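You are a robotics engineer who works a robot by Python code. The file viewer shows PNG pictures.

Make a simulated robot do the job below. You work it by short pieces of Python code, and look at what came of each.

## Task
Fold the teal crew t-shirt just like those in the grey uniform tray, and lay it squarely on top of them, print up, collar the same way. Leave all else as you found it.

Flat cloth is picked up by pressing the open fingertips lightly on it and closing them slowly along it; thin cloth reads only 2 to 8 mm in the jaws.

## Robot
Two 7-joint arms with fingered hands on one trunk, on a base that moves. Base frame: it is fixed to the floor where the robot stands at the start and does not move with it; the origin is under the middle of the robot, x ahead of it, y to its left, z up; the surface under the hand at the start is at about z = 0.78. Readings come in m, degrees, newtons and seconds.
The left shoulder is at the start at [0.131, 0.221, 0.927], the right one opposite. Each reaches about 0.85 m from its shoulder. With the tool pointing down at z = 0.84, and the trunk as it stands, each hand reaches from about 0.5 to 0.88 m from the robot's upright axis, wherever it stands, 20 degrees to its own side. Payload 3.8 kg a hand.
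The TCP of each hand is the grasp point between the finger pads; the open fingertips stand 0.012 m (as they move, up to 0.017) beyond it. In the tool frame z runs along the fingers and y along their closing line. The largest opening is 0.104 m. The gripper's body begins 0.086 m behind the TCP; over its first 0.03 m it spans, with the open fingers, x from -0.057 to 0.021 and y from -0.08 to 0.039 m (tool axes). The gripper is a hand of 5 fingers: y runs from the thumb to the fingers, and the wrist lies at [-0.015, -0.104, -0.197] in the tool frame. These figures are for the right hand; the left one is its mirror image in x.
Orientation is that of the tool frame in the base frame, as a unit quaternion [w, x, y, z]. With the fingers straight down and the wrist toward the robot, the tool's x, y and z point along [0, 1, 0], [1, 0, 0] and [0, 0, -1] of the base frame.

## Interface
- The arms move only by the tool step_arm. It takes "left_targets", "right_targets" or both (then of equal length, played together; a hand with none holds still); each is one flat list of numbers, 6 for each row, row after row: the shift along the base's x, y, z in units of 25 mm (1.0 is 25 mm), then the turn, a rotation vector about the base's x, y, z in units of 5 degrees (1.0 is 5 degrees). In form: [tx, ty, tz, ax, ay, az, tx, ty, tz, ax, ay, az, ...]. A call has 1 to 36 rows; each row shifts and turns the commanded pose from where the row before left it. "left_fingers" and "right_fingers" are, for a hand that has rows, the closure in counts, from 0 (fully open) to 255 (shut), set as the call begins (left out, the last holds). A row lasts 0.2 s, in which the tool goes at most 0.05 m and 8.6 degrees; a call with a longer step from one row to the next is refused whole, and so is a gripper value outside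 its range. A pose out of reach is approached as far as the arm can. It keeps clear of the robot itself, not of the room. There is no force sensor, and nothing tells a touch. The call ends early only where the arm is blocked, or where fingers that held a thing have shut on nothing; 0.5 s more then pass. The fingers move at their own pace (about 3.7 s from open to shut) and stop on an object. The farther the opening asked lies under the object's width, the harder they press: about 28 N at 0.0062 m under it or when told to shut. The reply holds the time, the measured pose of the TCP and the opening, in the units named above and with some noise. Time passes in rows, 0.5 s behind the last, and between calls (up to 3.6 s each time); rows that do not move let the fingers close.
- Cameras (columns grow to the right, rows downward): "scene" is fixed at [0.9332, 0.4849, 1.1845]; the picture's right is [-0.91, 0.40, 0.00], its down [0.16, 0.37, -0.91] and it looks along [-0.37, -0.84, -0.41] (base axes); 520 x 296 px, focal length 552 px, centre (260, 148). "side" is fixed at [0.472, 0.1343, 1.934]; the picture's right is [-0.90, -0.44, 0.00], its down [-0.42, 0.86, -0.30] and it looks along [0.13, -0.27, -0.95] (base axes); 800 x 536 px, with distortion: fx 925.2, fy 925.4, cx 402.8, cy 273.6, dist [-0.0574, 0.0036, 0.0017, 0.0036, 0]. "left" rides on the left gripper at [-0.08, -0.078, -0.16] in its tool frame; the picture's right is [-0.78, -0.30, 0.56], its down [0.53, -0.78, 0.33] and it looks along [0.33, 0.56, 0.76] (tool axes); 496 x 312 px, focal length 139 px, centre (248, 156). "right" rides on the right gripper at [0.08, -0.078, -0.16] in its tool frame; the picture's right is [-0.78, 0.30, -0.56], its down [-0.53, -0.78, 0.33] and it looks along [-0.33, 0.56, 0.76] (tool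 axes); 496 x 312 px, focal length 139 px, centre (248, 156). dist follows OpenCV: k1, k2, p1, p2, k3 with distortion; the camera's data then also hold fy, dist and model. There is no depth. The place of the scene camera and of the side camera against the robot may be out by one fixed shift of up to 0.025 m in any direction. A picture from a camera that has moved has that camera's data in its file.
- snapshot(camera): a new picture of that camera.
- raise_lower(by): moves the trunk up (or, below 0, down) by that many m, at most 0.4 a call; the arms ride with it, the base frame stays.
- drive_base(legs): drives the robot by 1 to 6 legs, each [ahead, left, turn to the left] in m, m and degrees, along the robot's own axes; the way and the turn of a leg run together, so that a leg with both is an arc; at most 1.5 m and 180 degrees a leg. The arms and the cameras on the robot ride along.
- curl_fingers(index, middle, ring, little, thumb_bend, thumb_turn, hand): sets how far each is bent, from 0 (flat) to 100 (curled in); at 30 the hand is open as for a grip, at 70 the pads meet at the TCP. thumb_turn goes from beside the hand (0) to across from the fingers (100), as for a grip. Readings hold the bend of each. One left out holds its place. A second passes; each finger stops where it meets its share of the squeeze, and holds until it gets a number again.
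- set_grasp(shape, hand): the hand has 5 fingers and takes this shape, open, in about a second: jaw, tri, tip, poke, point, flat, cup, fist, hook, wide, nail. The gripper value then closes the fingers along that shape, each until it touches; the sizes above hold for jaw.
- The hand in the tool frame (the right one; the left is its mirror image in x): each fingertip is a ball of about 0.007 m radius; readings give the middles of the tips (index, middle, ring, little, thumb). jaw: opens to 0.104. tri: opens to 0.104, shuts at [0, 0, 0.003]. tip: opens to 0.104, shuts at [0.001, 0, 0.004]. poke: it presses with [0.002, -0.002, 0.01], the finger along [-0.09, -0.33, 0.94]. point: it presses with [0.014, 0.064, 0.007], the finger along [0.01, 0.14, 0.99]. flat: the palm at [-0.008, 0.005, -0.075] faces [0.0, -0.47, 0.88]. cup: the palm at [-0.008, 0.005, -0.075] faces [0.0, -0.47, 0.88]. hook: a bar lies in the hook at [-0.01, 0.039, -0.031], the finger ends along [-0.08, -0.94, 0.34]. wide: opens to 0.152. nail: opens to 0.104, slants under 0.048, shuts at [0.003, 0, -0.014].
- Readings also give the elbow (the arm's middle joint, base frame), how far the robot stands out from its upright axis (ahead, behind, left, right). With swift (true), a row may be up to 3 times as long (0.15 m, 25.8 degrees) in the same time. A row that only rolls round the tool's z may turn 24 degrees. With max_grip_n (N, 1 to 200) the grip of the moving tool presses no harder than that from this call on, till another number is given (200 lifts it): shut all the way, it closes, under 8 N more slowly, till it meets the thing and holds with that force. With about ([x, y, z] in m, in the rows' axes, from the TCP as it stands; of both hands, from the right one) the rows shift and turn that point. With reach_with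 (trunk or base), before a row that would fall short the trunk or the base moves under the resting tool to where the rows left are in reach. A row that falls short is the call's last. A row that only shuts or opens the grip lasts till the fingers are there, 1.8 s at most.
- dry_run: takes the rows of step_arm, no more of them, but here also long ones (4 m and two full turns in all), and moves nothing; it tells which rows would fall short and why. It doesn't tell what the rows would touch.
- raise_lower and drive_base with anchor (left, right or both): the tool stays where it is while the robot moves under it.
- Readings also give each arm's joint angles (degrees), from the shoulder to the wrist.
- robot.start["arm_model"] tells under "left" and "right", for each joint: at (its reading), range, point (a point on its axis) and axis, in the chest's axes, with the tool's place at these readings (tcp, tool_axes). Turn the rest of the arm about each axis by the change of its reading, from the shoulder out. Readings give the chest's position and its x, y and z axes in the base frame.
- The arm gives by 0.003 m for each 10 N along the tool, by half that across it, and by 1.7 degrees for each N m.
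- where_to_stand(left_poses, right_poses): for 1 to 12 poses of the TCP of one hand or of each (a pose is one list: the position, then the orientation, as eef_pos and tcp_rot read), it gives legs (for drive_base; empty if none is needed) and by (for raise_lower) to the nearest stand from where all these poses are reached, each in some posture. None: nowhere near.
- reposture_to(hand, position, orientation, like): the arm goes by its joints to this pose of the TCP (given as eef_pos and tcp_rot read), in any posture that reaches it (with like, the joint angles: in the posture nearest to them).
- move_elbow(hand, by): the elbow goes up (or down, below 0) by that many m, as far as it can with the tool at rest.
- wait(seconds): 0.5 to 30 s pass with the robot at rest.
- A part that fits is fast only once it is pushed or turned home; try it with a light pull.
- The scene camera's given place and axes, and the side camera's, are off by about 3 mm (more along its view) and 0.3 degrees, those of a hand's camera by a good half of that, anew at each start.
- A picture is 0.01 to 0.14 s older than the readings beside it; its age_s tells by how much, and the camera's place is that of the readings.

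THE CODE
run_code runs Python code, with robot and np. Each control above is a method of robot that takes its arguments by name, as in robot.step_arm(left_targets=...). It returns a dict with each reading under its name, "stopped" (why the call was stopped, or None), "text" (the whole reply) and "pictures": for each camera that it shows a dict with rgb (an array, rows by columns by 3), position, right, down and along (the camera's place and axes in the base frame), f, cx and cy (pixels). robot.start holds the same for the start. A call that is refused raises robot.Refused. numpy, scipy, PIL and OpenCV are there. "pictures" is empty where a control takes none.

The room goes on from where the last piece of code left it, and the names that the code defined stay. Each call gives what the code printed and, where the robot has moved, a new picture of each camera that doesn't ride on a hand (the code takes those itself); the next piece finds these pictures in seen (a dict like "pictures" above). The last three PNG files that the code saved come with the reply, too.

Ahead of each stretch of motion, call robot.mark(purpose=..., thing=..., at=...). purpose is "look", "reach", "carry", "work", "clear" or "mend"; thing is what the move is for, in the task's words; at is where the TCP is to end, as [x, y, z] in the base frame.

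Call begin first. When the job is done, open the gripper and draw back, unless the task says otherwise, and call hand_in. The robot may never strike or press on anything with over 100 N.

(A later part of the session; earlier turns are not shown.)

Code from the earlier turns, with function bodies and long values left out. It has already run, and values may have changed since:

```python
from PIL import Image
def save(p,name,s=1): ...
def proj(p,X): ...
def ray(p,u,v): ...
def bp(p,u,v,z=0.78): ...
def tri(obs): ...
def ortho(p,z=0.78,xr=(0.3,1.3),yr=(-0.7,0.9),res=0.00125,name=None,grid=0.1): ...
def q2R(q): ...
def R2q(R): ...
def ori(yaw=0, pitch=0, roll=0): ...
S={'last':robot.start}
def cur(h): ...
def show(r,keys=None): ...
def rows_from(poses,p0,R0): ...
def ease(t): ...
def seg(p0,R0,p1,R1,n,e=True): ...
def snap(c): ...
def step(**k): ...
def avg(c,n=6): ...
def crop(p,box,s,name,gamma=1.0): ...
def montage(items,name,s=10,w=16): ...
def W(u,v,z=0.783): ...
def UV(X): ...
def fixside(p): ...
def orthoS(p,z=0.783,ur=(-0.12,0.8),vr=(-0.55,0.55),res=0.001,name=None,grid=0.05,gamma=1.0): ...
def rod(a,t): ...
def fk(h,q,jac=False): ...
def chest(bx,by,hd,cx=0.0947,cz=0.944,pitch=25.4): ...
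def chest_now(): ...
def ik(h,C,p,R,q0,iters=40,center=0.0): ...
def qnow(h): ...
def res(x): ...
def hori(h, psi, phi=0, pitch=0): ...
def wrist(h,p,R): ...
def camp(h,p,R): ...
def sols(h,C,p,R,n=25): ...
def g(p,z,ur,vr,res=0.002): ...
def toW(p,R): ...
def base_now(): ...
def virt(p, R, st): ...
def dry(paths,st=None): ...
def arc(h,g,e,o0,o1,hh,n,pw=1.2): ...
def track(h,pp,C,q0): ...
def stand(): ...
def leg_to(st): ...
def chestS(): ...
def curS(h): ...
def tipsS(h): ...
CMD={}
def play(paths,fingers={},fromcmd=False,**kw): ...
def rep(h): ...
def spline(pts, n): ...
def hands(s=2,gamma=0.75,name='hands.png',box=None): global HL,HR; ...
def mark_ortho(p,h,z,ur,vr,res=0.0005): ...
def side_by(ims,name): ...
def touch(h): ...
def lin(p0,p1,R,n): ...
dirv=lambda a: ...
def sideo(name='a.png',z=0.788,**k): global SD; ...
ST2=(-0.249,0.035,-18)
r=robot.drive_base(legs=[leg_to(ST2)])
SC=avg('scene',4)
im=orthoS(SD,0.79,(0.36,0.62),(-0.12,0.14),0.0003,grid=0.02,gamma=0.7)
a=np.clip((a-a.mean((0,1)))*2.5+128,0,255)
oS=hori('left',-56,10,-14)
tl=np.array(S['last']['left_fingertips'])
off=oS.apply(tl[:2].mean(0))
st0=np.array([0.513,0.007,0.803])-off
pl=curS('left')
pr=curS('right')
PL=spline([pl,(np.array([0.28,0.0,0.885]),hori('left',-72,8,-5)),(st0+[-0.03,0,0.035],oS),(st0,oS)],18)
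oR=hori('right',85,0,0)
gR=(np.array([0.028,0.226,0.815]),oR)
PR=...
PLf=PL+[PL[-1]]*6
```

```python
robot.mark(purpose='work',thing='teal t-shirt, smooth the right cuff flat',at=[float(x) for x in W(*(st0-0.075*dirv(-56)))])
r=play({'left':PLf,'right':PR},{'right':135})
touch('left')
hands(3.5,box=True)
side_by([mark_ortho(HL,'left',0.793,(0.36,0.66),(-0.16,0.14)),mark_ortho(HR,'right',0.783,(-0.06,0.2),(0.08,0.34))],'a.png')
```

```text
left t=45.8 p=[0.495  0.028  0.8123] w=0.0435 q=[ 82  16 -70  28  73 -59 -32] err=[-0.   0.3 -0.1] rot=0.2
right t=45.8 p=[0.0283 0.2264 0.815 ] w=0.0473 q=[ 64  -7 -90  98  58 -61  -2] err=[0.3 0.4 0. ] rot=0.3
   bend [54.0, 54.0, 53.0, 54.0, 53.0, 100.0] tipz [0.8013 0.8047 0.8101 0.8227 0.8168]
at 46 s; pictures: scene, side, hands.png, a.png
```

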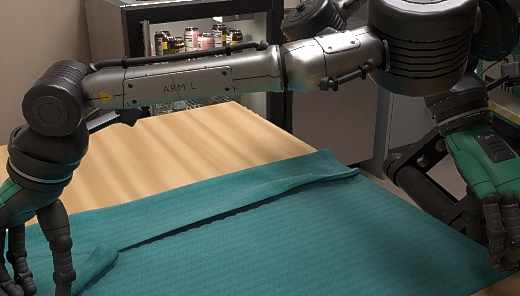

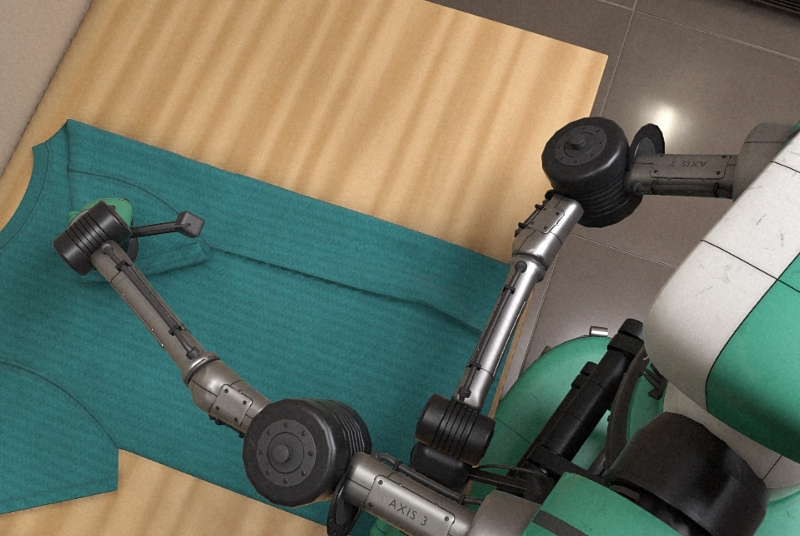

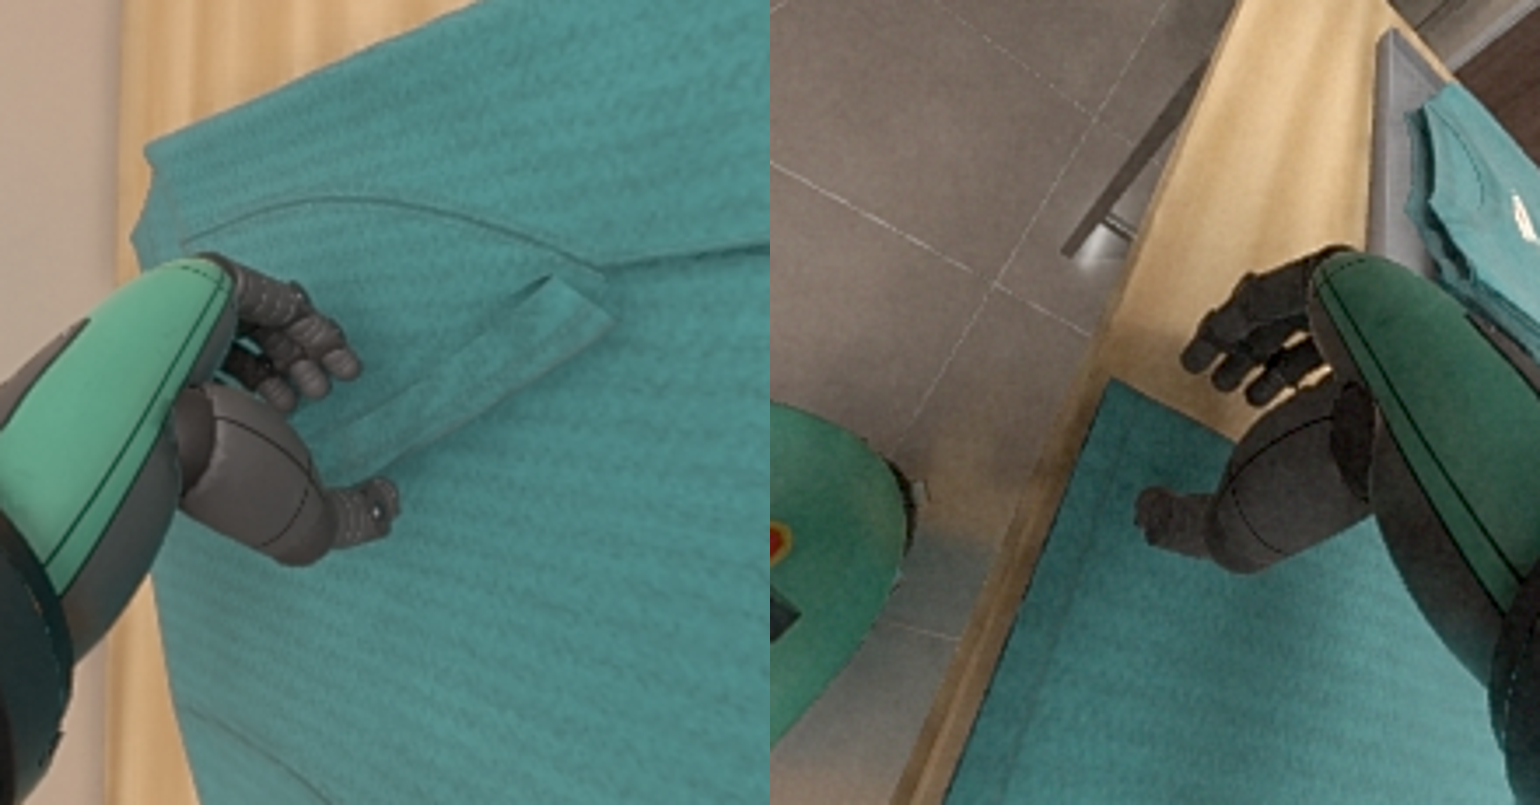

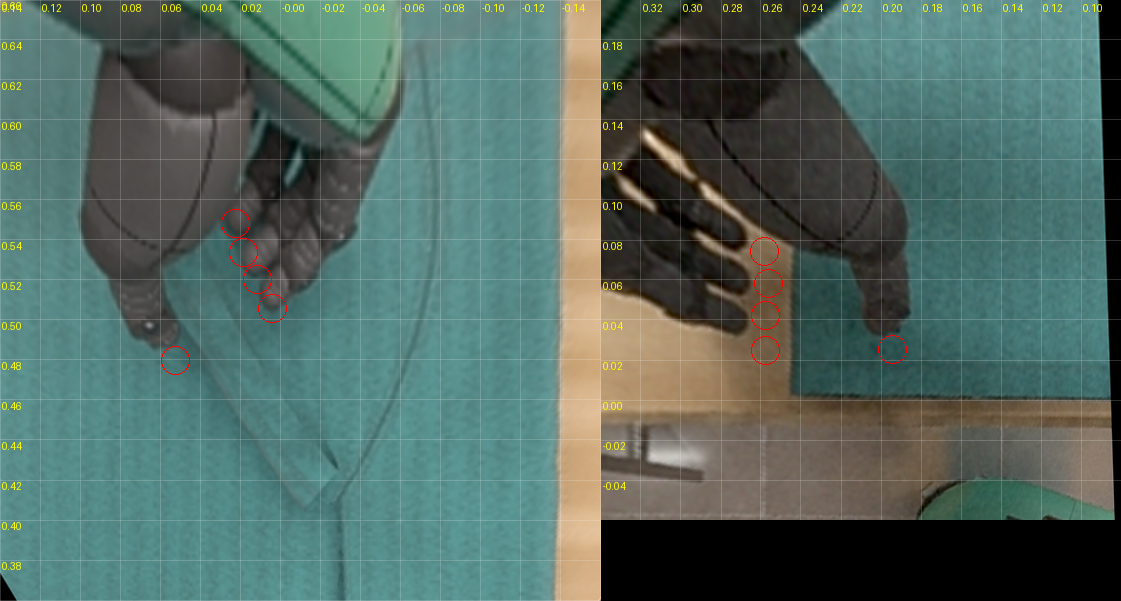

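```python
s0=st0-[0,0,0.001]; s1=s0-0.042*dirv(-56)
r=play({'left':lin(s0,s1,oS,6)},fromcmd=True); touch('left')
hands(3.5,box=True)
side_by([mark_ortho(HL,'left',0.793,(0.36,0.66),(-0.18,0.14))],'a.png')
```

```text
left t=47.7 p=[0.4719 0.0627 0.8113] w=0.0437 q=[ 79  31 -74  51  73 -60 -23] err=[ 0.4  0.2 -0.1] rot=0.2
   bend [54.0, 54.0, 53.0, 54.0, 53.0, 100.0] tipz [0.8003 0.8036 0.809  0.8216 0.8158]
at 48 s; pictures: scene, side, hands.png, a.png
```

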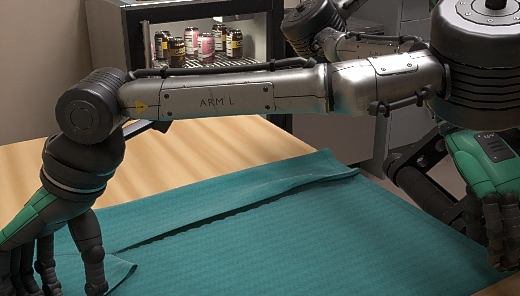

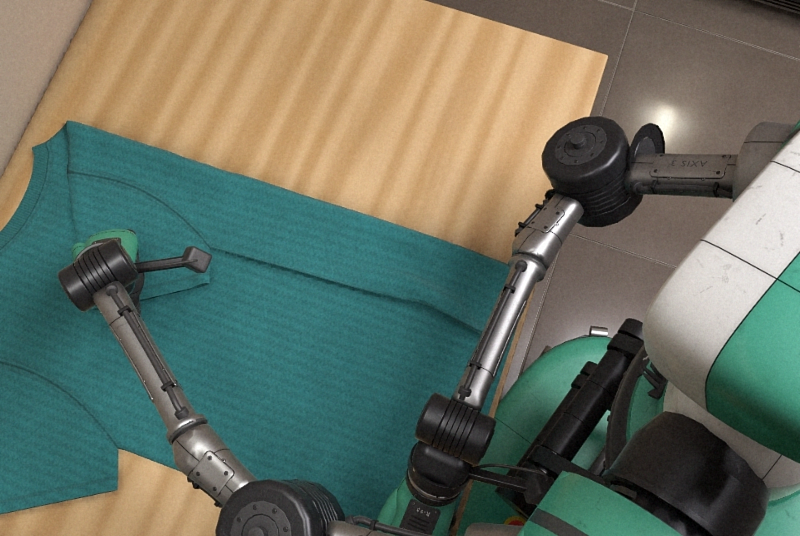

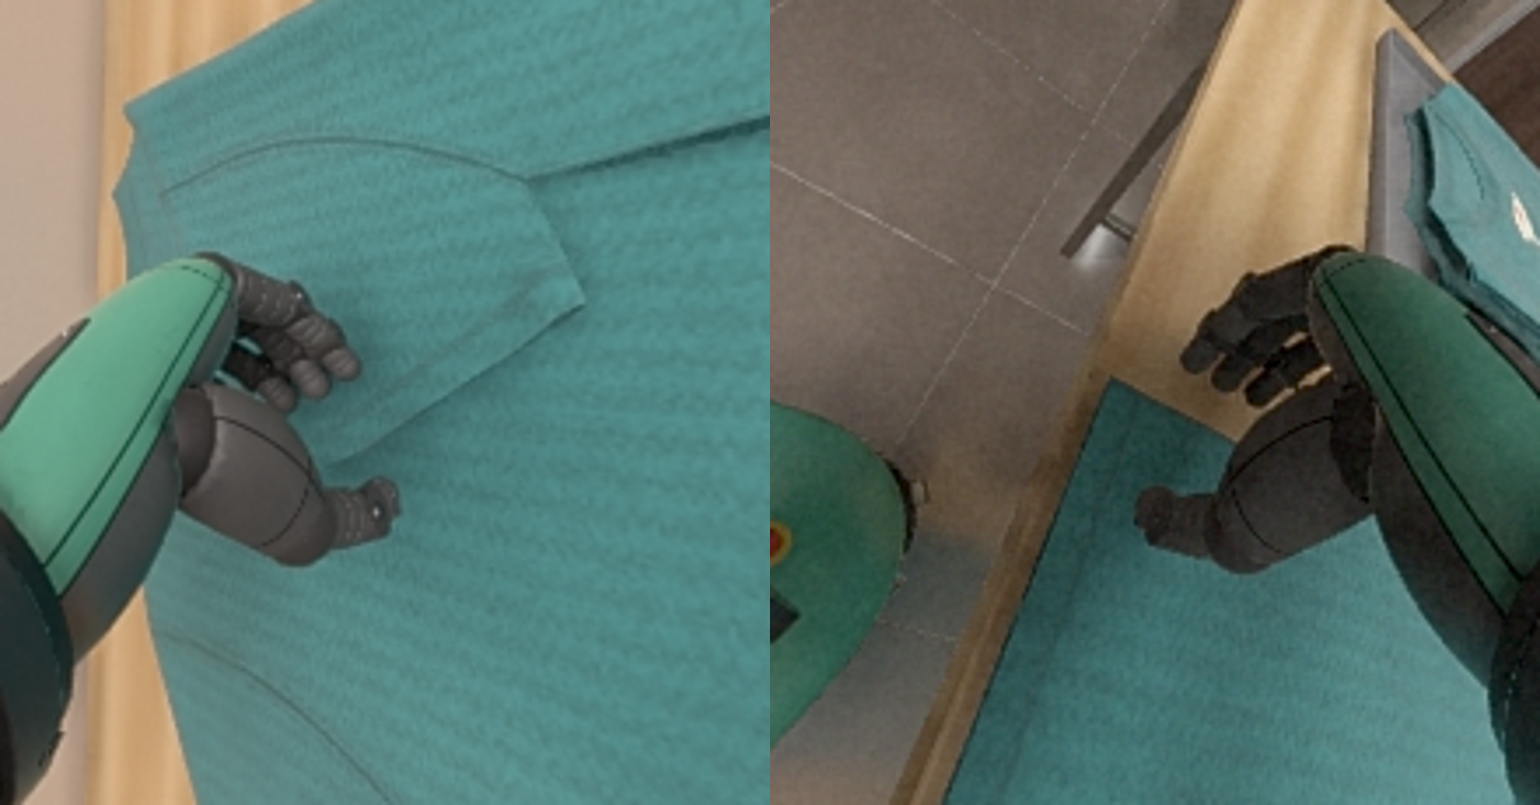

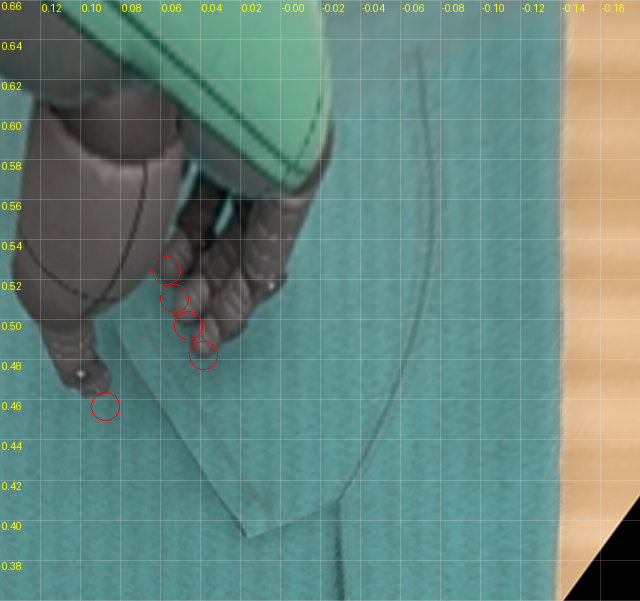

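```python
robot.mark(purpose='reach',thing='teal t-shirt, left sleeve and hem corner',at=[float(x) for x in W(0.525,0.355,0.80)])
oL=hori('left',-56,24,2.5); gL=(np.array([0.525,0.355,0.812]),oL)
PL=spline([CMD['left'],(np.array([0.475,0.10,0.845]),hori('left',-56,13,-10)),(np.array([0.505,0.29,0.85]),hori('left',-56,22,0)),gL],13)
dry({'left':PL})
r=play({'left':PL},{'left':135},fromcmd=True); touch('left')
hands(3.5,box=True)
side_by([mark_ortho(HL,'left',0.786,(0.36,0.66),(0.18,0.48)),mark_ortho(HL,'left',0.792,(0.36,0.66),(0.18,0.48))],'a.png')
```

```text
every row is in reach
left t=50.8 p=[0.5249 0.3544 0.8123] w=0.0483 q=[ 62  59 -57  50 102 -40 -72] err=[-0.1 -0.6  0.3] rot=0.3
   bend [52.0, 51.0, 51.0, 51.0, 52.0, 100.0] tipz [0.8071 0.8156 0.8247 0.8415 0.8078]
at 51 s; pictures: scene, side, hands.png, a.png
```

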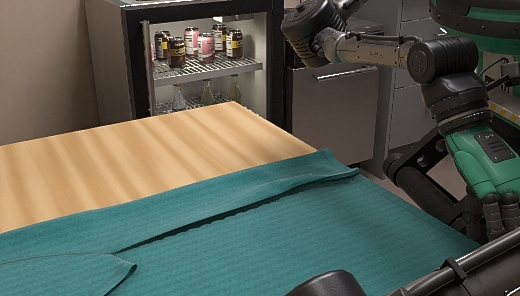

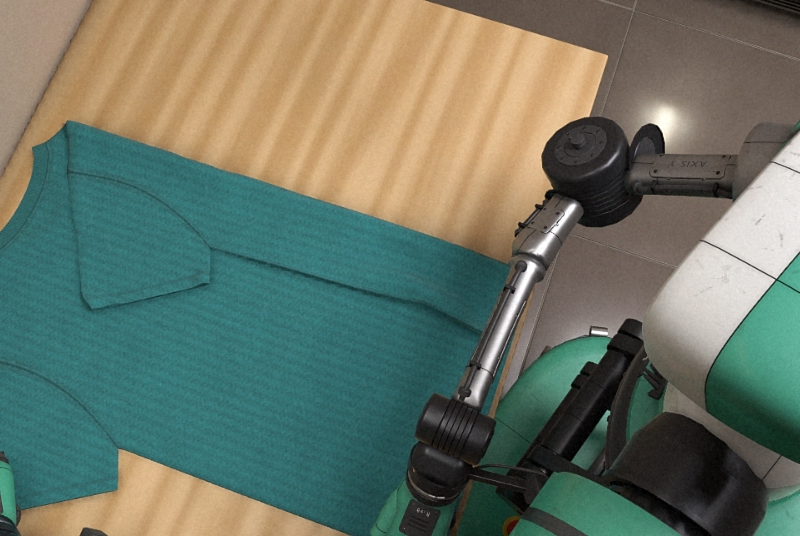

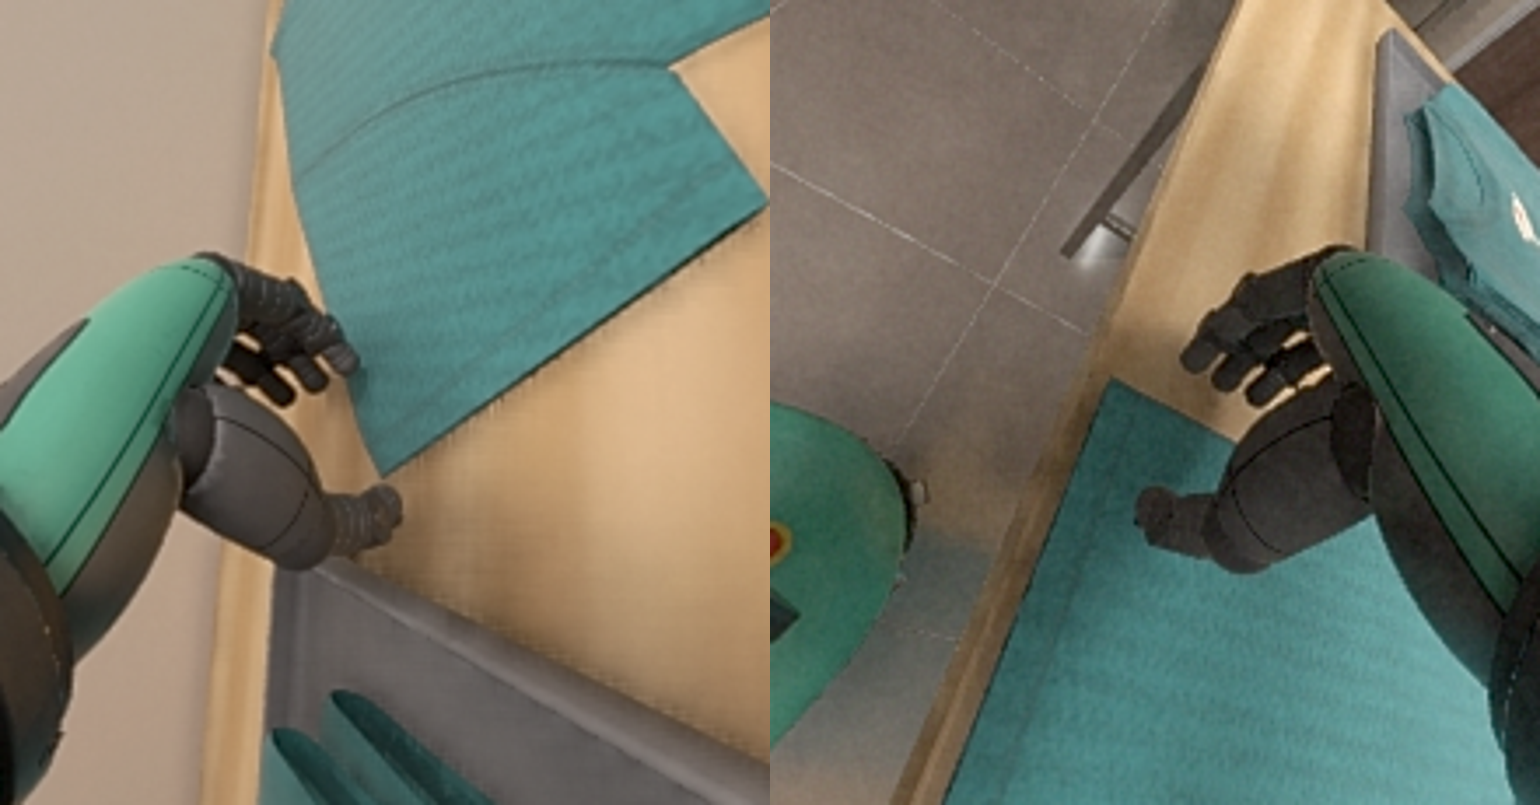

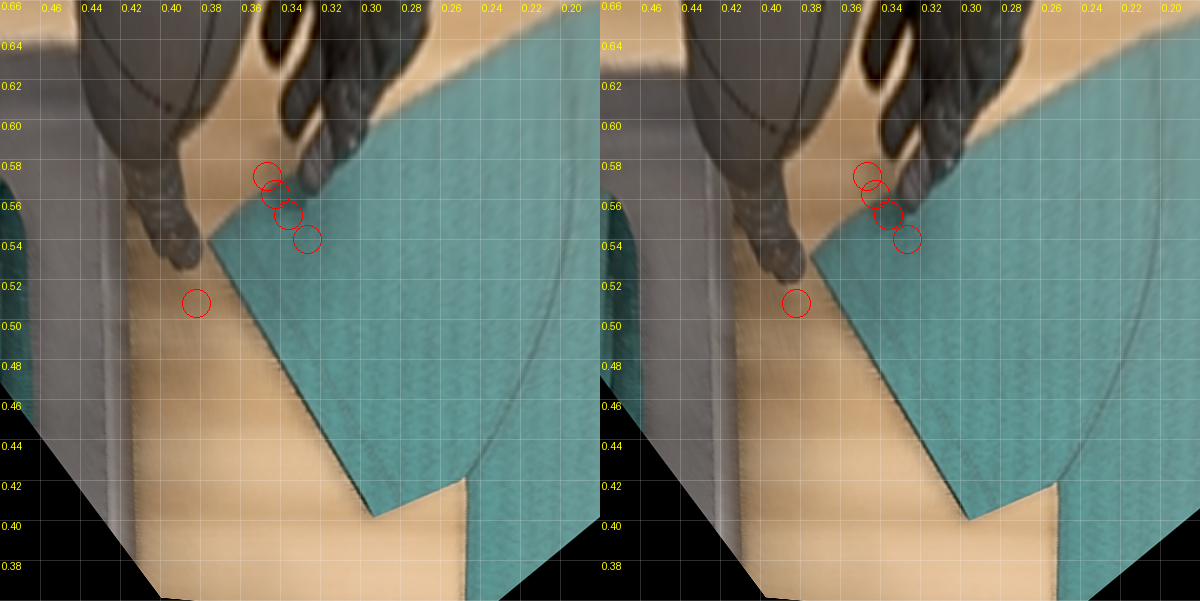

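```python
pL=np.array([0.528,0.346,0.7975]); pR=np.array([0.028,0.2235,0.7925])
r=play({'left':seg(*CMD['left'],pL,oL,5),'right':seg(*CMD['right'],pR,oR,5)},fromcmd=True)
touch('left');touch('right')
hands(3.5,box=True)
```

```text
left t=52.2 p=[0.5278 0.3455 0.8004] w=0.0483 q=[ 62  57 -56  48 101 -39 -73] err=[-0.2 -0.5  2.9] rot=0.5
right t=52.2 p=[0.0275 0.2235 0.793 ] w=0.0473 q=[ 62  -6 -92  96  56 -59  -3] err=[-0.5  0.   0.5] rot=0.3
   bend [52.0, 51.0, 51.0, 51.0, 51.0, 100.0] tipz [0.796  0.8034 0.813  0.8298 0.7957]
   bend [51.0, 51.0, 51.0, 51.0, 52.0, 100.0] tipz [0.7885 0.7892 0.7928 0.8045 0.7897]
at 52 s; pictures: scene, side, hands.png
```

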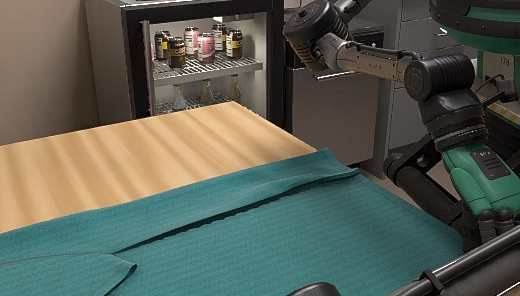

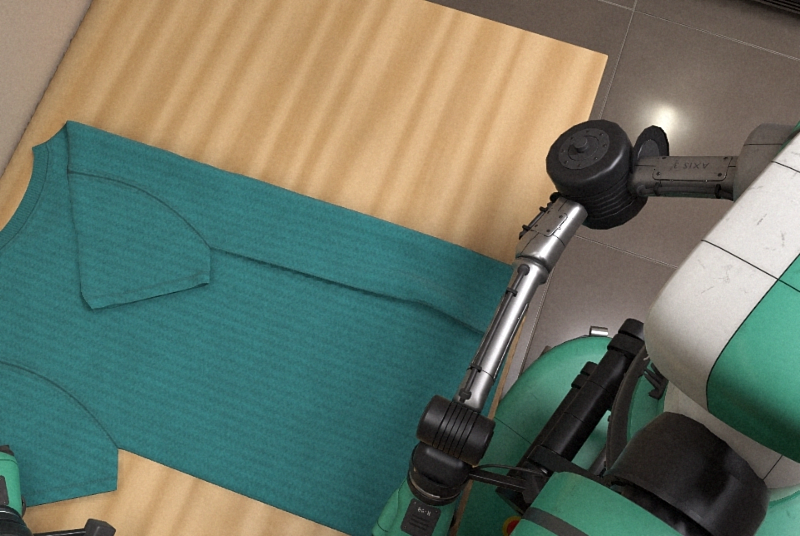

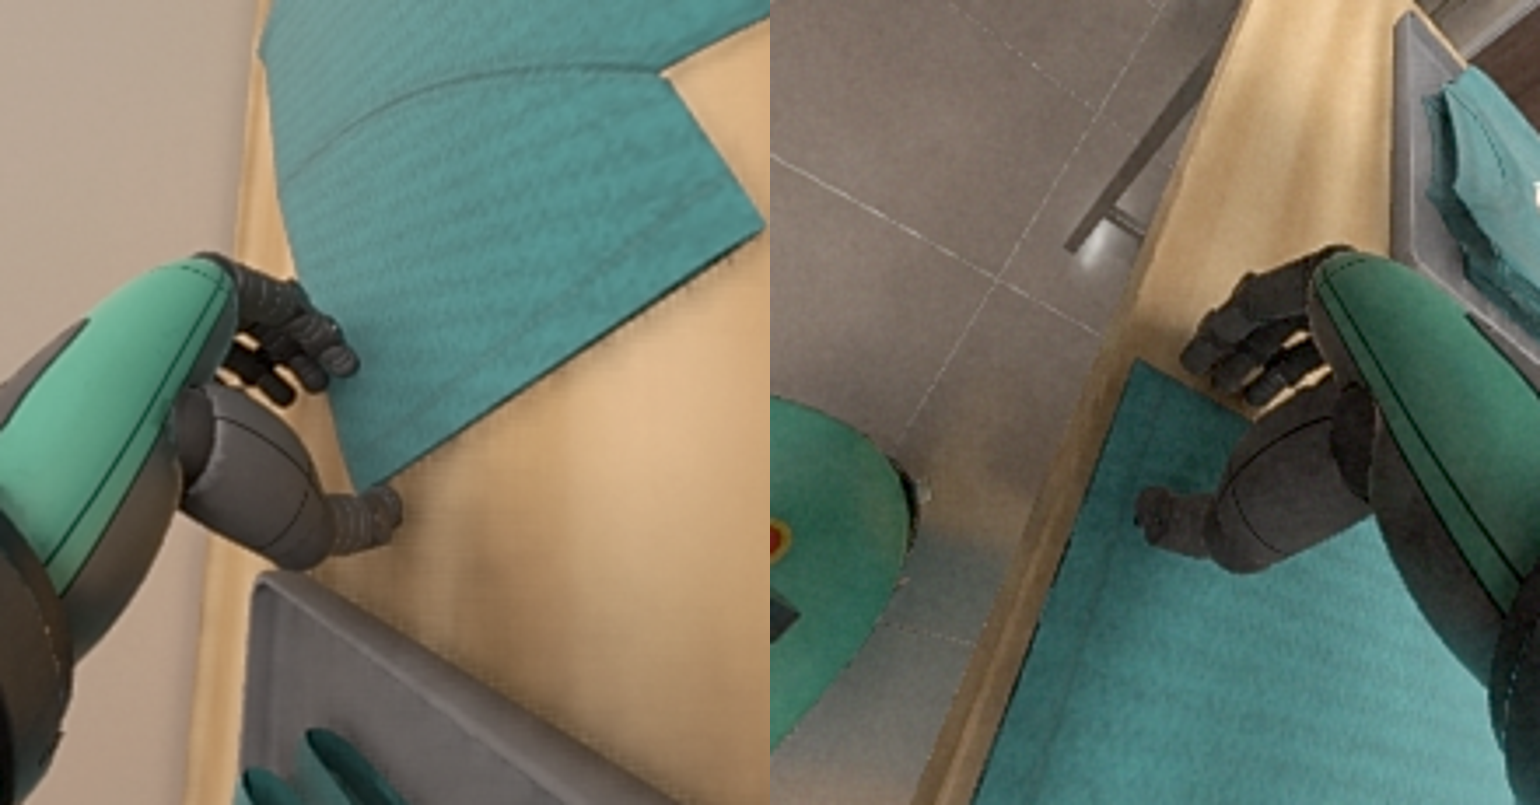

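```python
pL=np.array([0.528,0.346,0.798]); pR=np.array([0.028,0.2235,0.7905])
pL1=pL+0.022*dirv(-56); pR1=pR-0.021*dirv(85)
r=play({'left':lin(pL,pL1,oL,8)+[(pL1,oL)]*2,'right':lin(pR,pR1,oR,8)+[(pR1,oR)]*2},{'left':255,'right':255},fromcmd=True)
touch('left');touch('right')
hands(3.5,box=True); sideo()
```

```text
left t=54.7 p=[0.5402 0.3259 0.8024] w=0.0000 q=[ 64  53 -57  45  99 -39 -72] err=[-0.1 -1.9  4.4] rot=0.5
right t=54.7 p=[0.0253 0.2035 0.7933] w=0.0000 q=[ 62  -2 -92 100  56 -59  -3] err=[-0.8  0.9  2.8] rot=0.3
   bend [67.0, 70.0, 72.0, 72.0, 70.0, 100.0] tipz [0.7961 0.802  0.8136 0.8307 0.7981]
   bend [67.0, 70.0, 72.0, 72.0, 70.0, 100.0] tipz [0.7878 0.7883 0.7937 0.8055 0.789 ]
at 55 s; pictures: scene, side, hands.png, a.png
```

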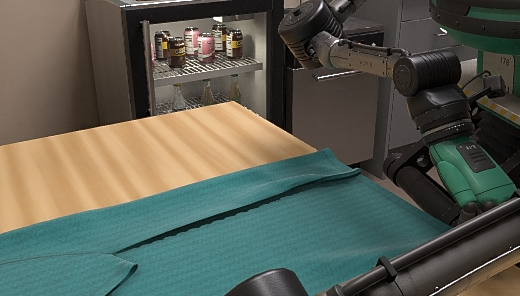

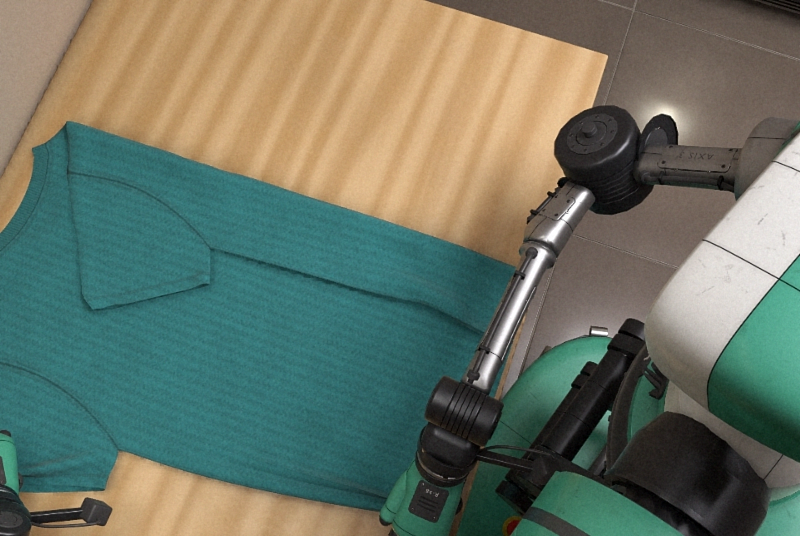

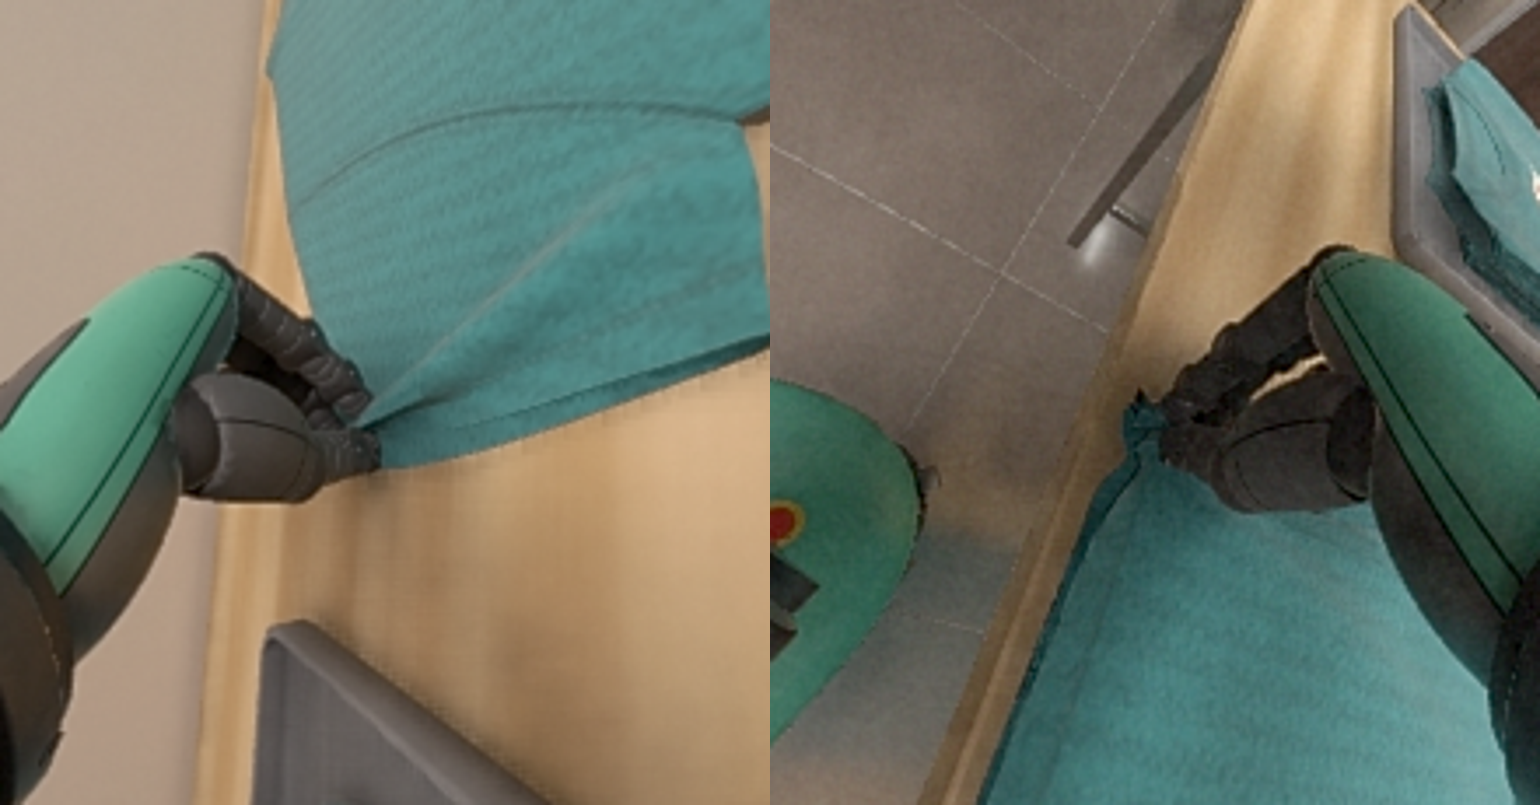

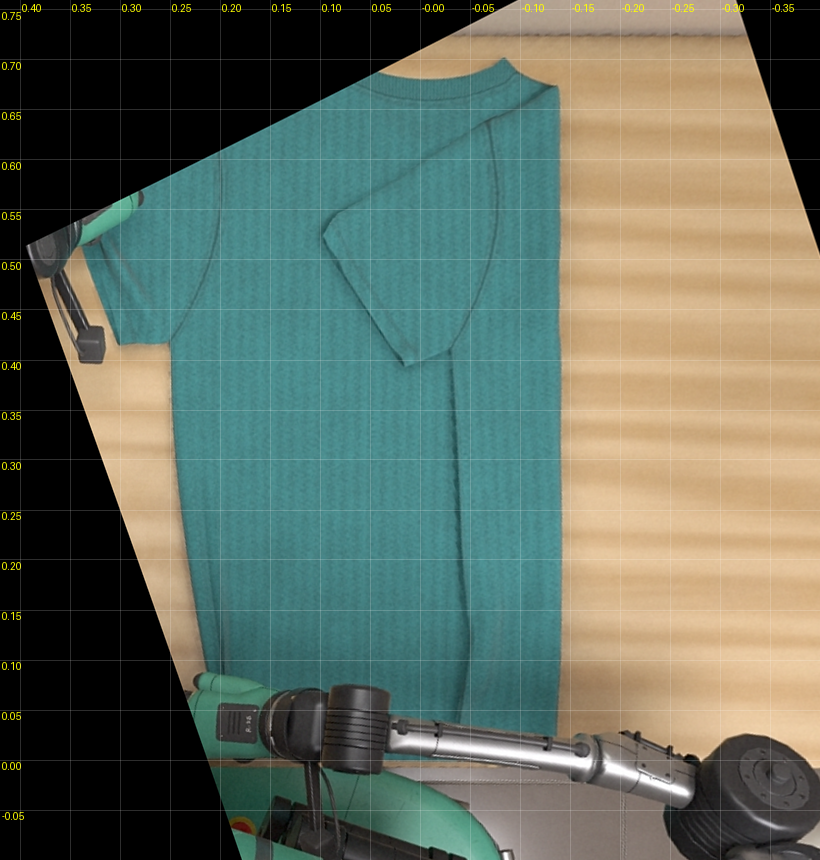

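```python
robot.mark(purpose='work',thing='teal t-shirt, fold left side in',at=[float(x) for x in W(0.54,-0.03,0.822)])
AL=arc('left',[0.54,0.327,0.802],[0.54,-0.028,0.822],(-56,24,2.5),(-80,42,-12),0.135,22,pw=1.0)
AR=arc('right',[0.026,0.203,0.793],[0.026,0.093,0.811],(85,0,0),(90,0,25),0.04,22,pw=1.0)
dry({'left':AL,'right':AR})
r=play({'left':AL[:11],'right':AR[:11]},fromcmd=True)
hands(1.7)
```

```text
every row is in reach
left t=58.2 p=[0.5407 0.1493 0.947 ] w=0.0000 q=[ 84  48 -69  66  73 -51 -45] err=[ 0.7 -0.2  0. ] rot=0.2
right t=58.2 p=[0.026  0.1489 0.8423] w=0.0000 q=[ 61  16 -85 115  66 -51 -14] err=[0.  0.9 0.3] rot=0.2
at 59 s; pictures: scene, side, hands.png
```

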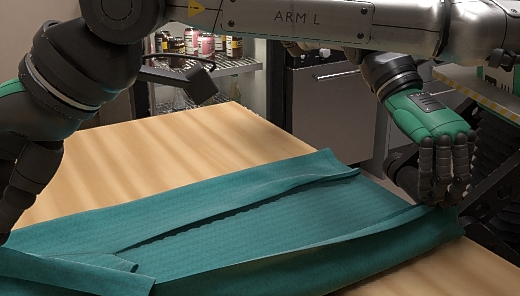

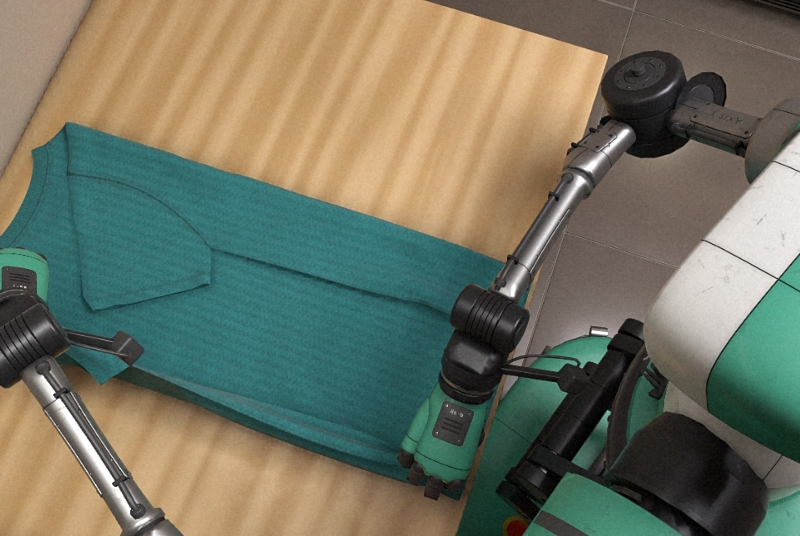

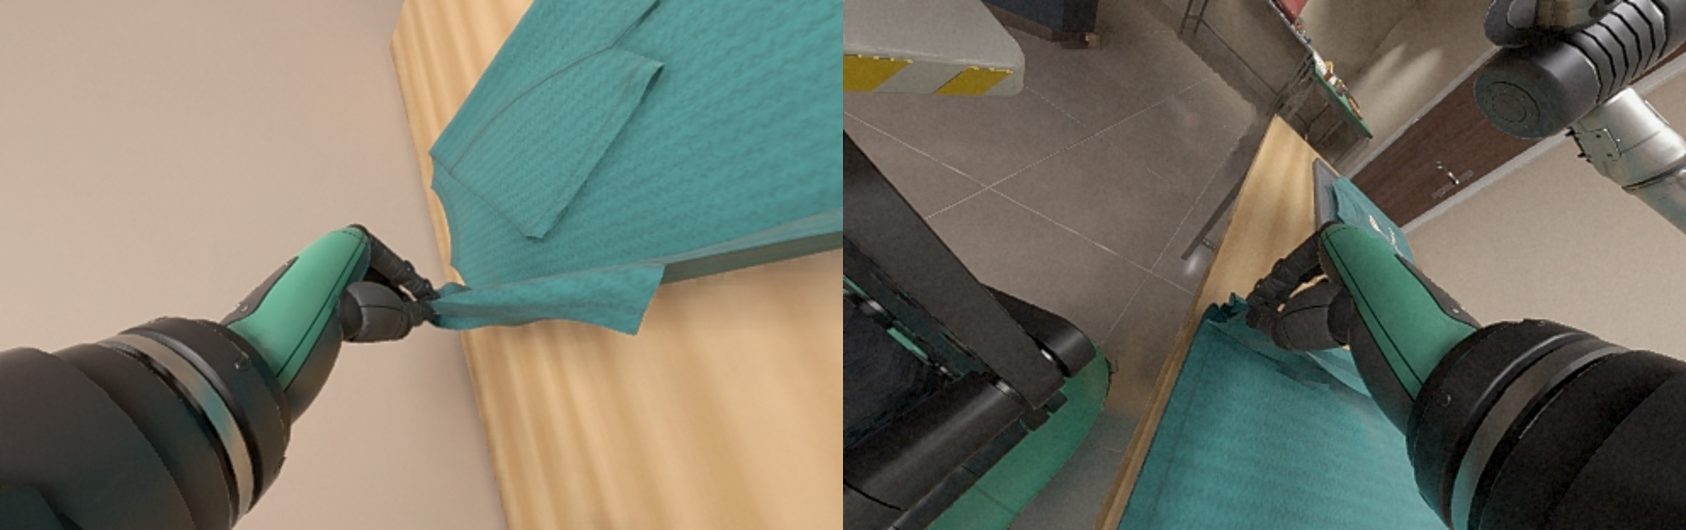

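```python
r=play({'left':AL[11:],'right':AR[11:]},fromcmd=True)
hands(1.7); sideo(vr=(-0.3,0.3))
```

```text
left t=61.5 p=[ 0.5401 -0.0281  0.8222] w=0.0000 q=[ 79  19 -77  42  61 -37 -51] err=[ 0.1 -0.1  0.2] rot=0.2
right t=61.5 p=[0.0254 0.093  0.8111] w=0.0000 q=[ 52  31 -82 115  88 -40 -47] err=[-0.6 -0.   0.1] rot=0.4
at 62 s; pictures: scene, side, hands.png, a.png
```

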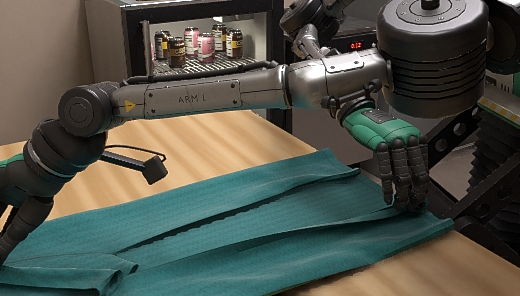

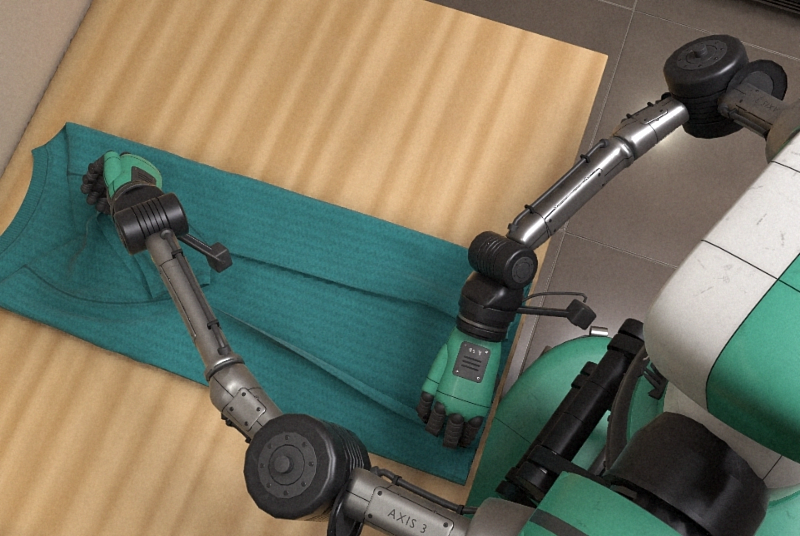

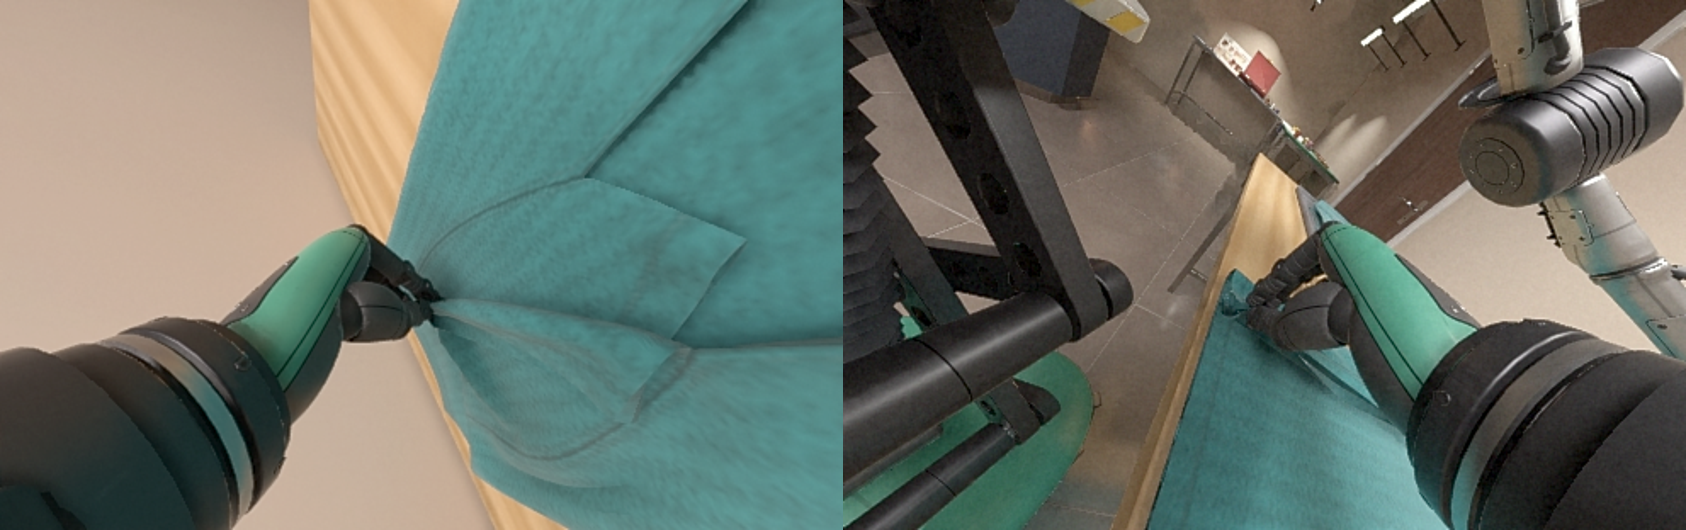

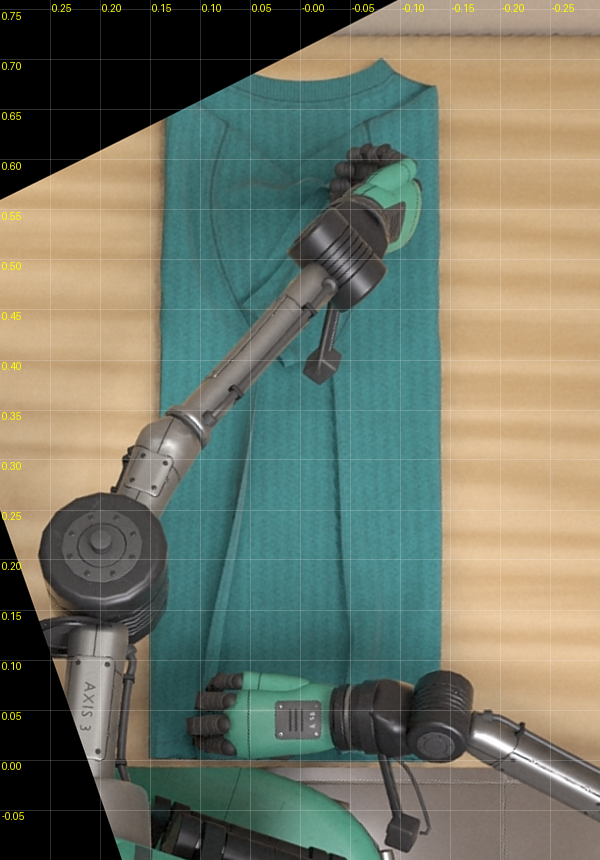

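```python
r=play({'right':lin(CMD['right'][0],[0.026,0.081,0.810],CMD['right'][1],2)},fromcmd=True)
robot.mark(purpose='clear',thing='teal t-shirt, left side',at=[float(x) for x in W(0.05,-0.04,0.86)])
QL=seg(*CMD['left'],[0.538,-0.042,0.824],hori('left',-85,40,5),7,e=False)
QR=seg(*CMD['right'],[0.026,0.062,0.804],hori('right',90,0,5),6,e=False)
QR+=seg(*QR[-1],[0.026,0.01,0.803],hori('right',90,0,-8),5,e=False)
QR+=seg(*QR[-1],[0.06,-0.05,0.87],hori('right',80,0,0),4)
dry({'left':QL+[QL[-1]]*8,'right':QR})
r=play({'left':QL,'right':QR},{'left':150,'right':150},fromcmd=True); touch('left')
hands(1.7); side_by([mark_ortho(HL,'left',0.797,(0.36,0.66),(-0.18,0.16)),sideo(vr=(-0.3,0.3))],'a.png')
```

```text
right t=62.5 p=[0.0251 0.0815 0.8101] w=0.0000 q=[ 52  33 -81 116  90 -40 -50] err=[-0.9  0.5  0.1] rot=0.2
every row is in reach
left t=66.1 p=[ 0.5385 -0.0418  0.8243] w=0.0435 q=[ 72  23 -66  46  81 -28 -72] err=[0.5 0.2 0.3] rot=0.3
right t=66.1 p=[ 0.0599 -0.0494  0.8707] w=0.0431 q=[ 71  44 -78 126  84 -61 -23] err=[-0.1  0.6  0.7] rot=0.2
   bend [54.0, 53.0, 53.0, 54.0, 53.0, 100.0] tipz [0.8198 0.8304 0.8438 0.8624 0.8191]
at 66 s; pictures: scene, side, hands.png, a.png
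```

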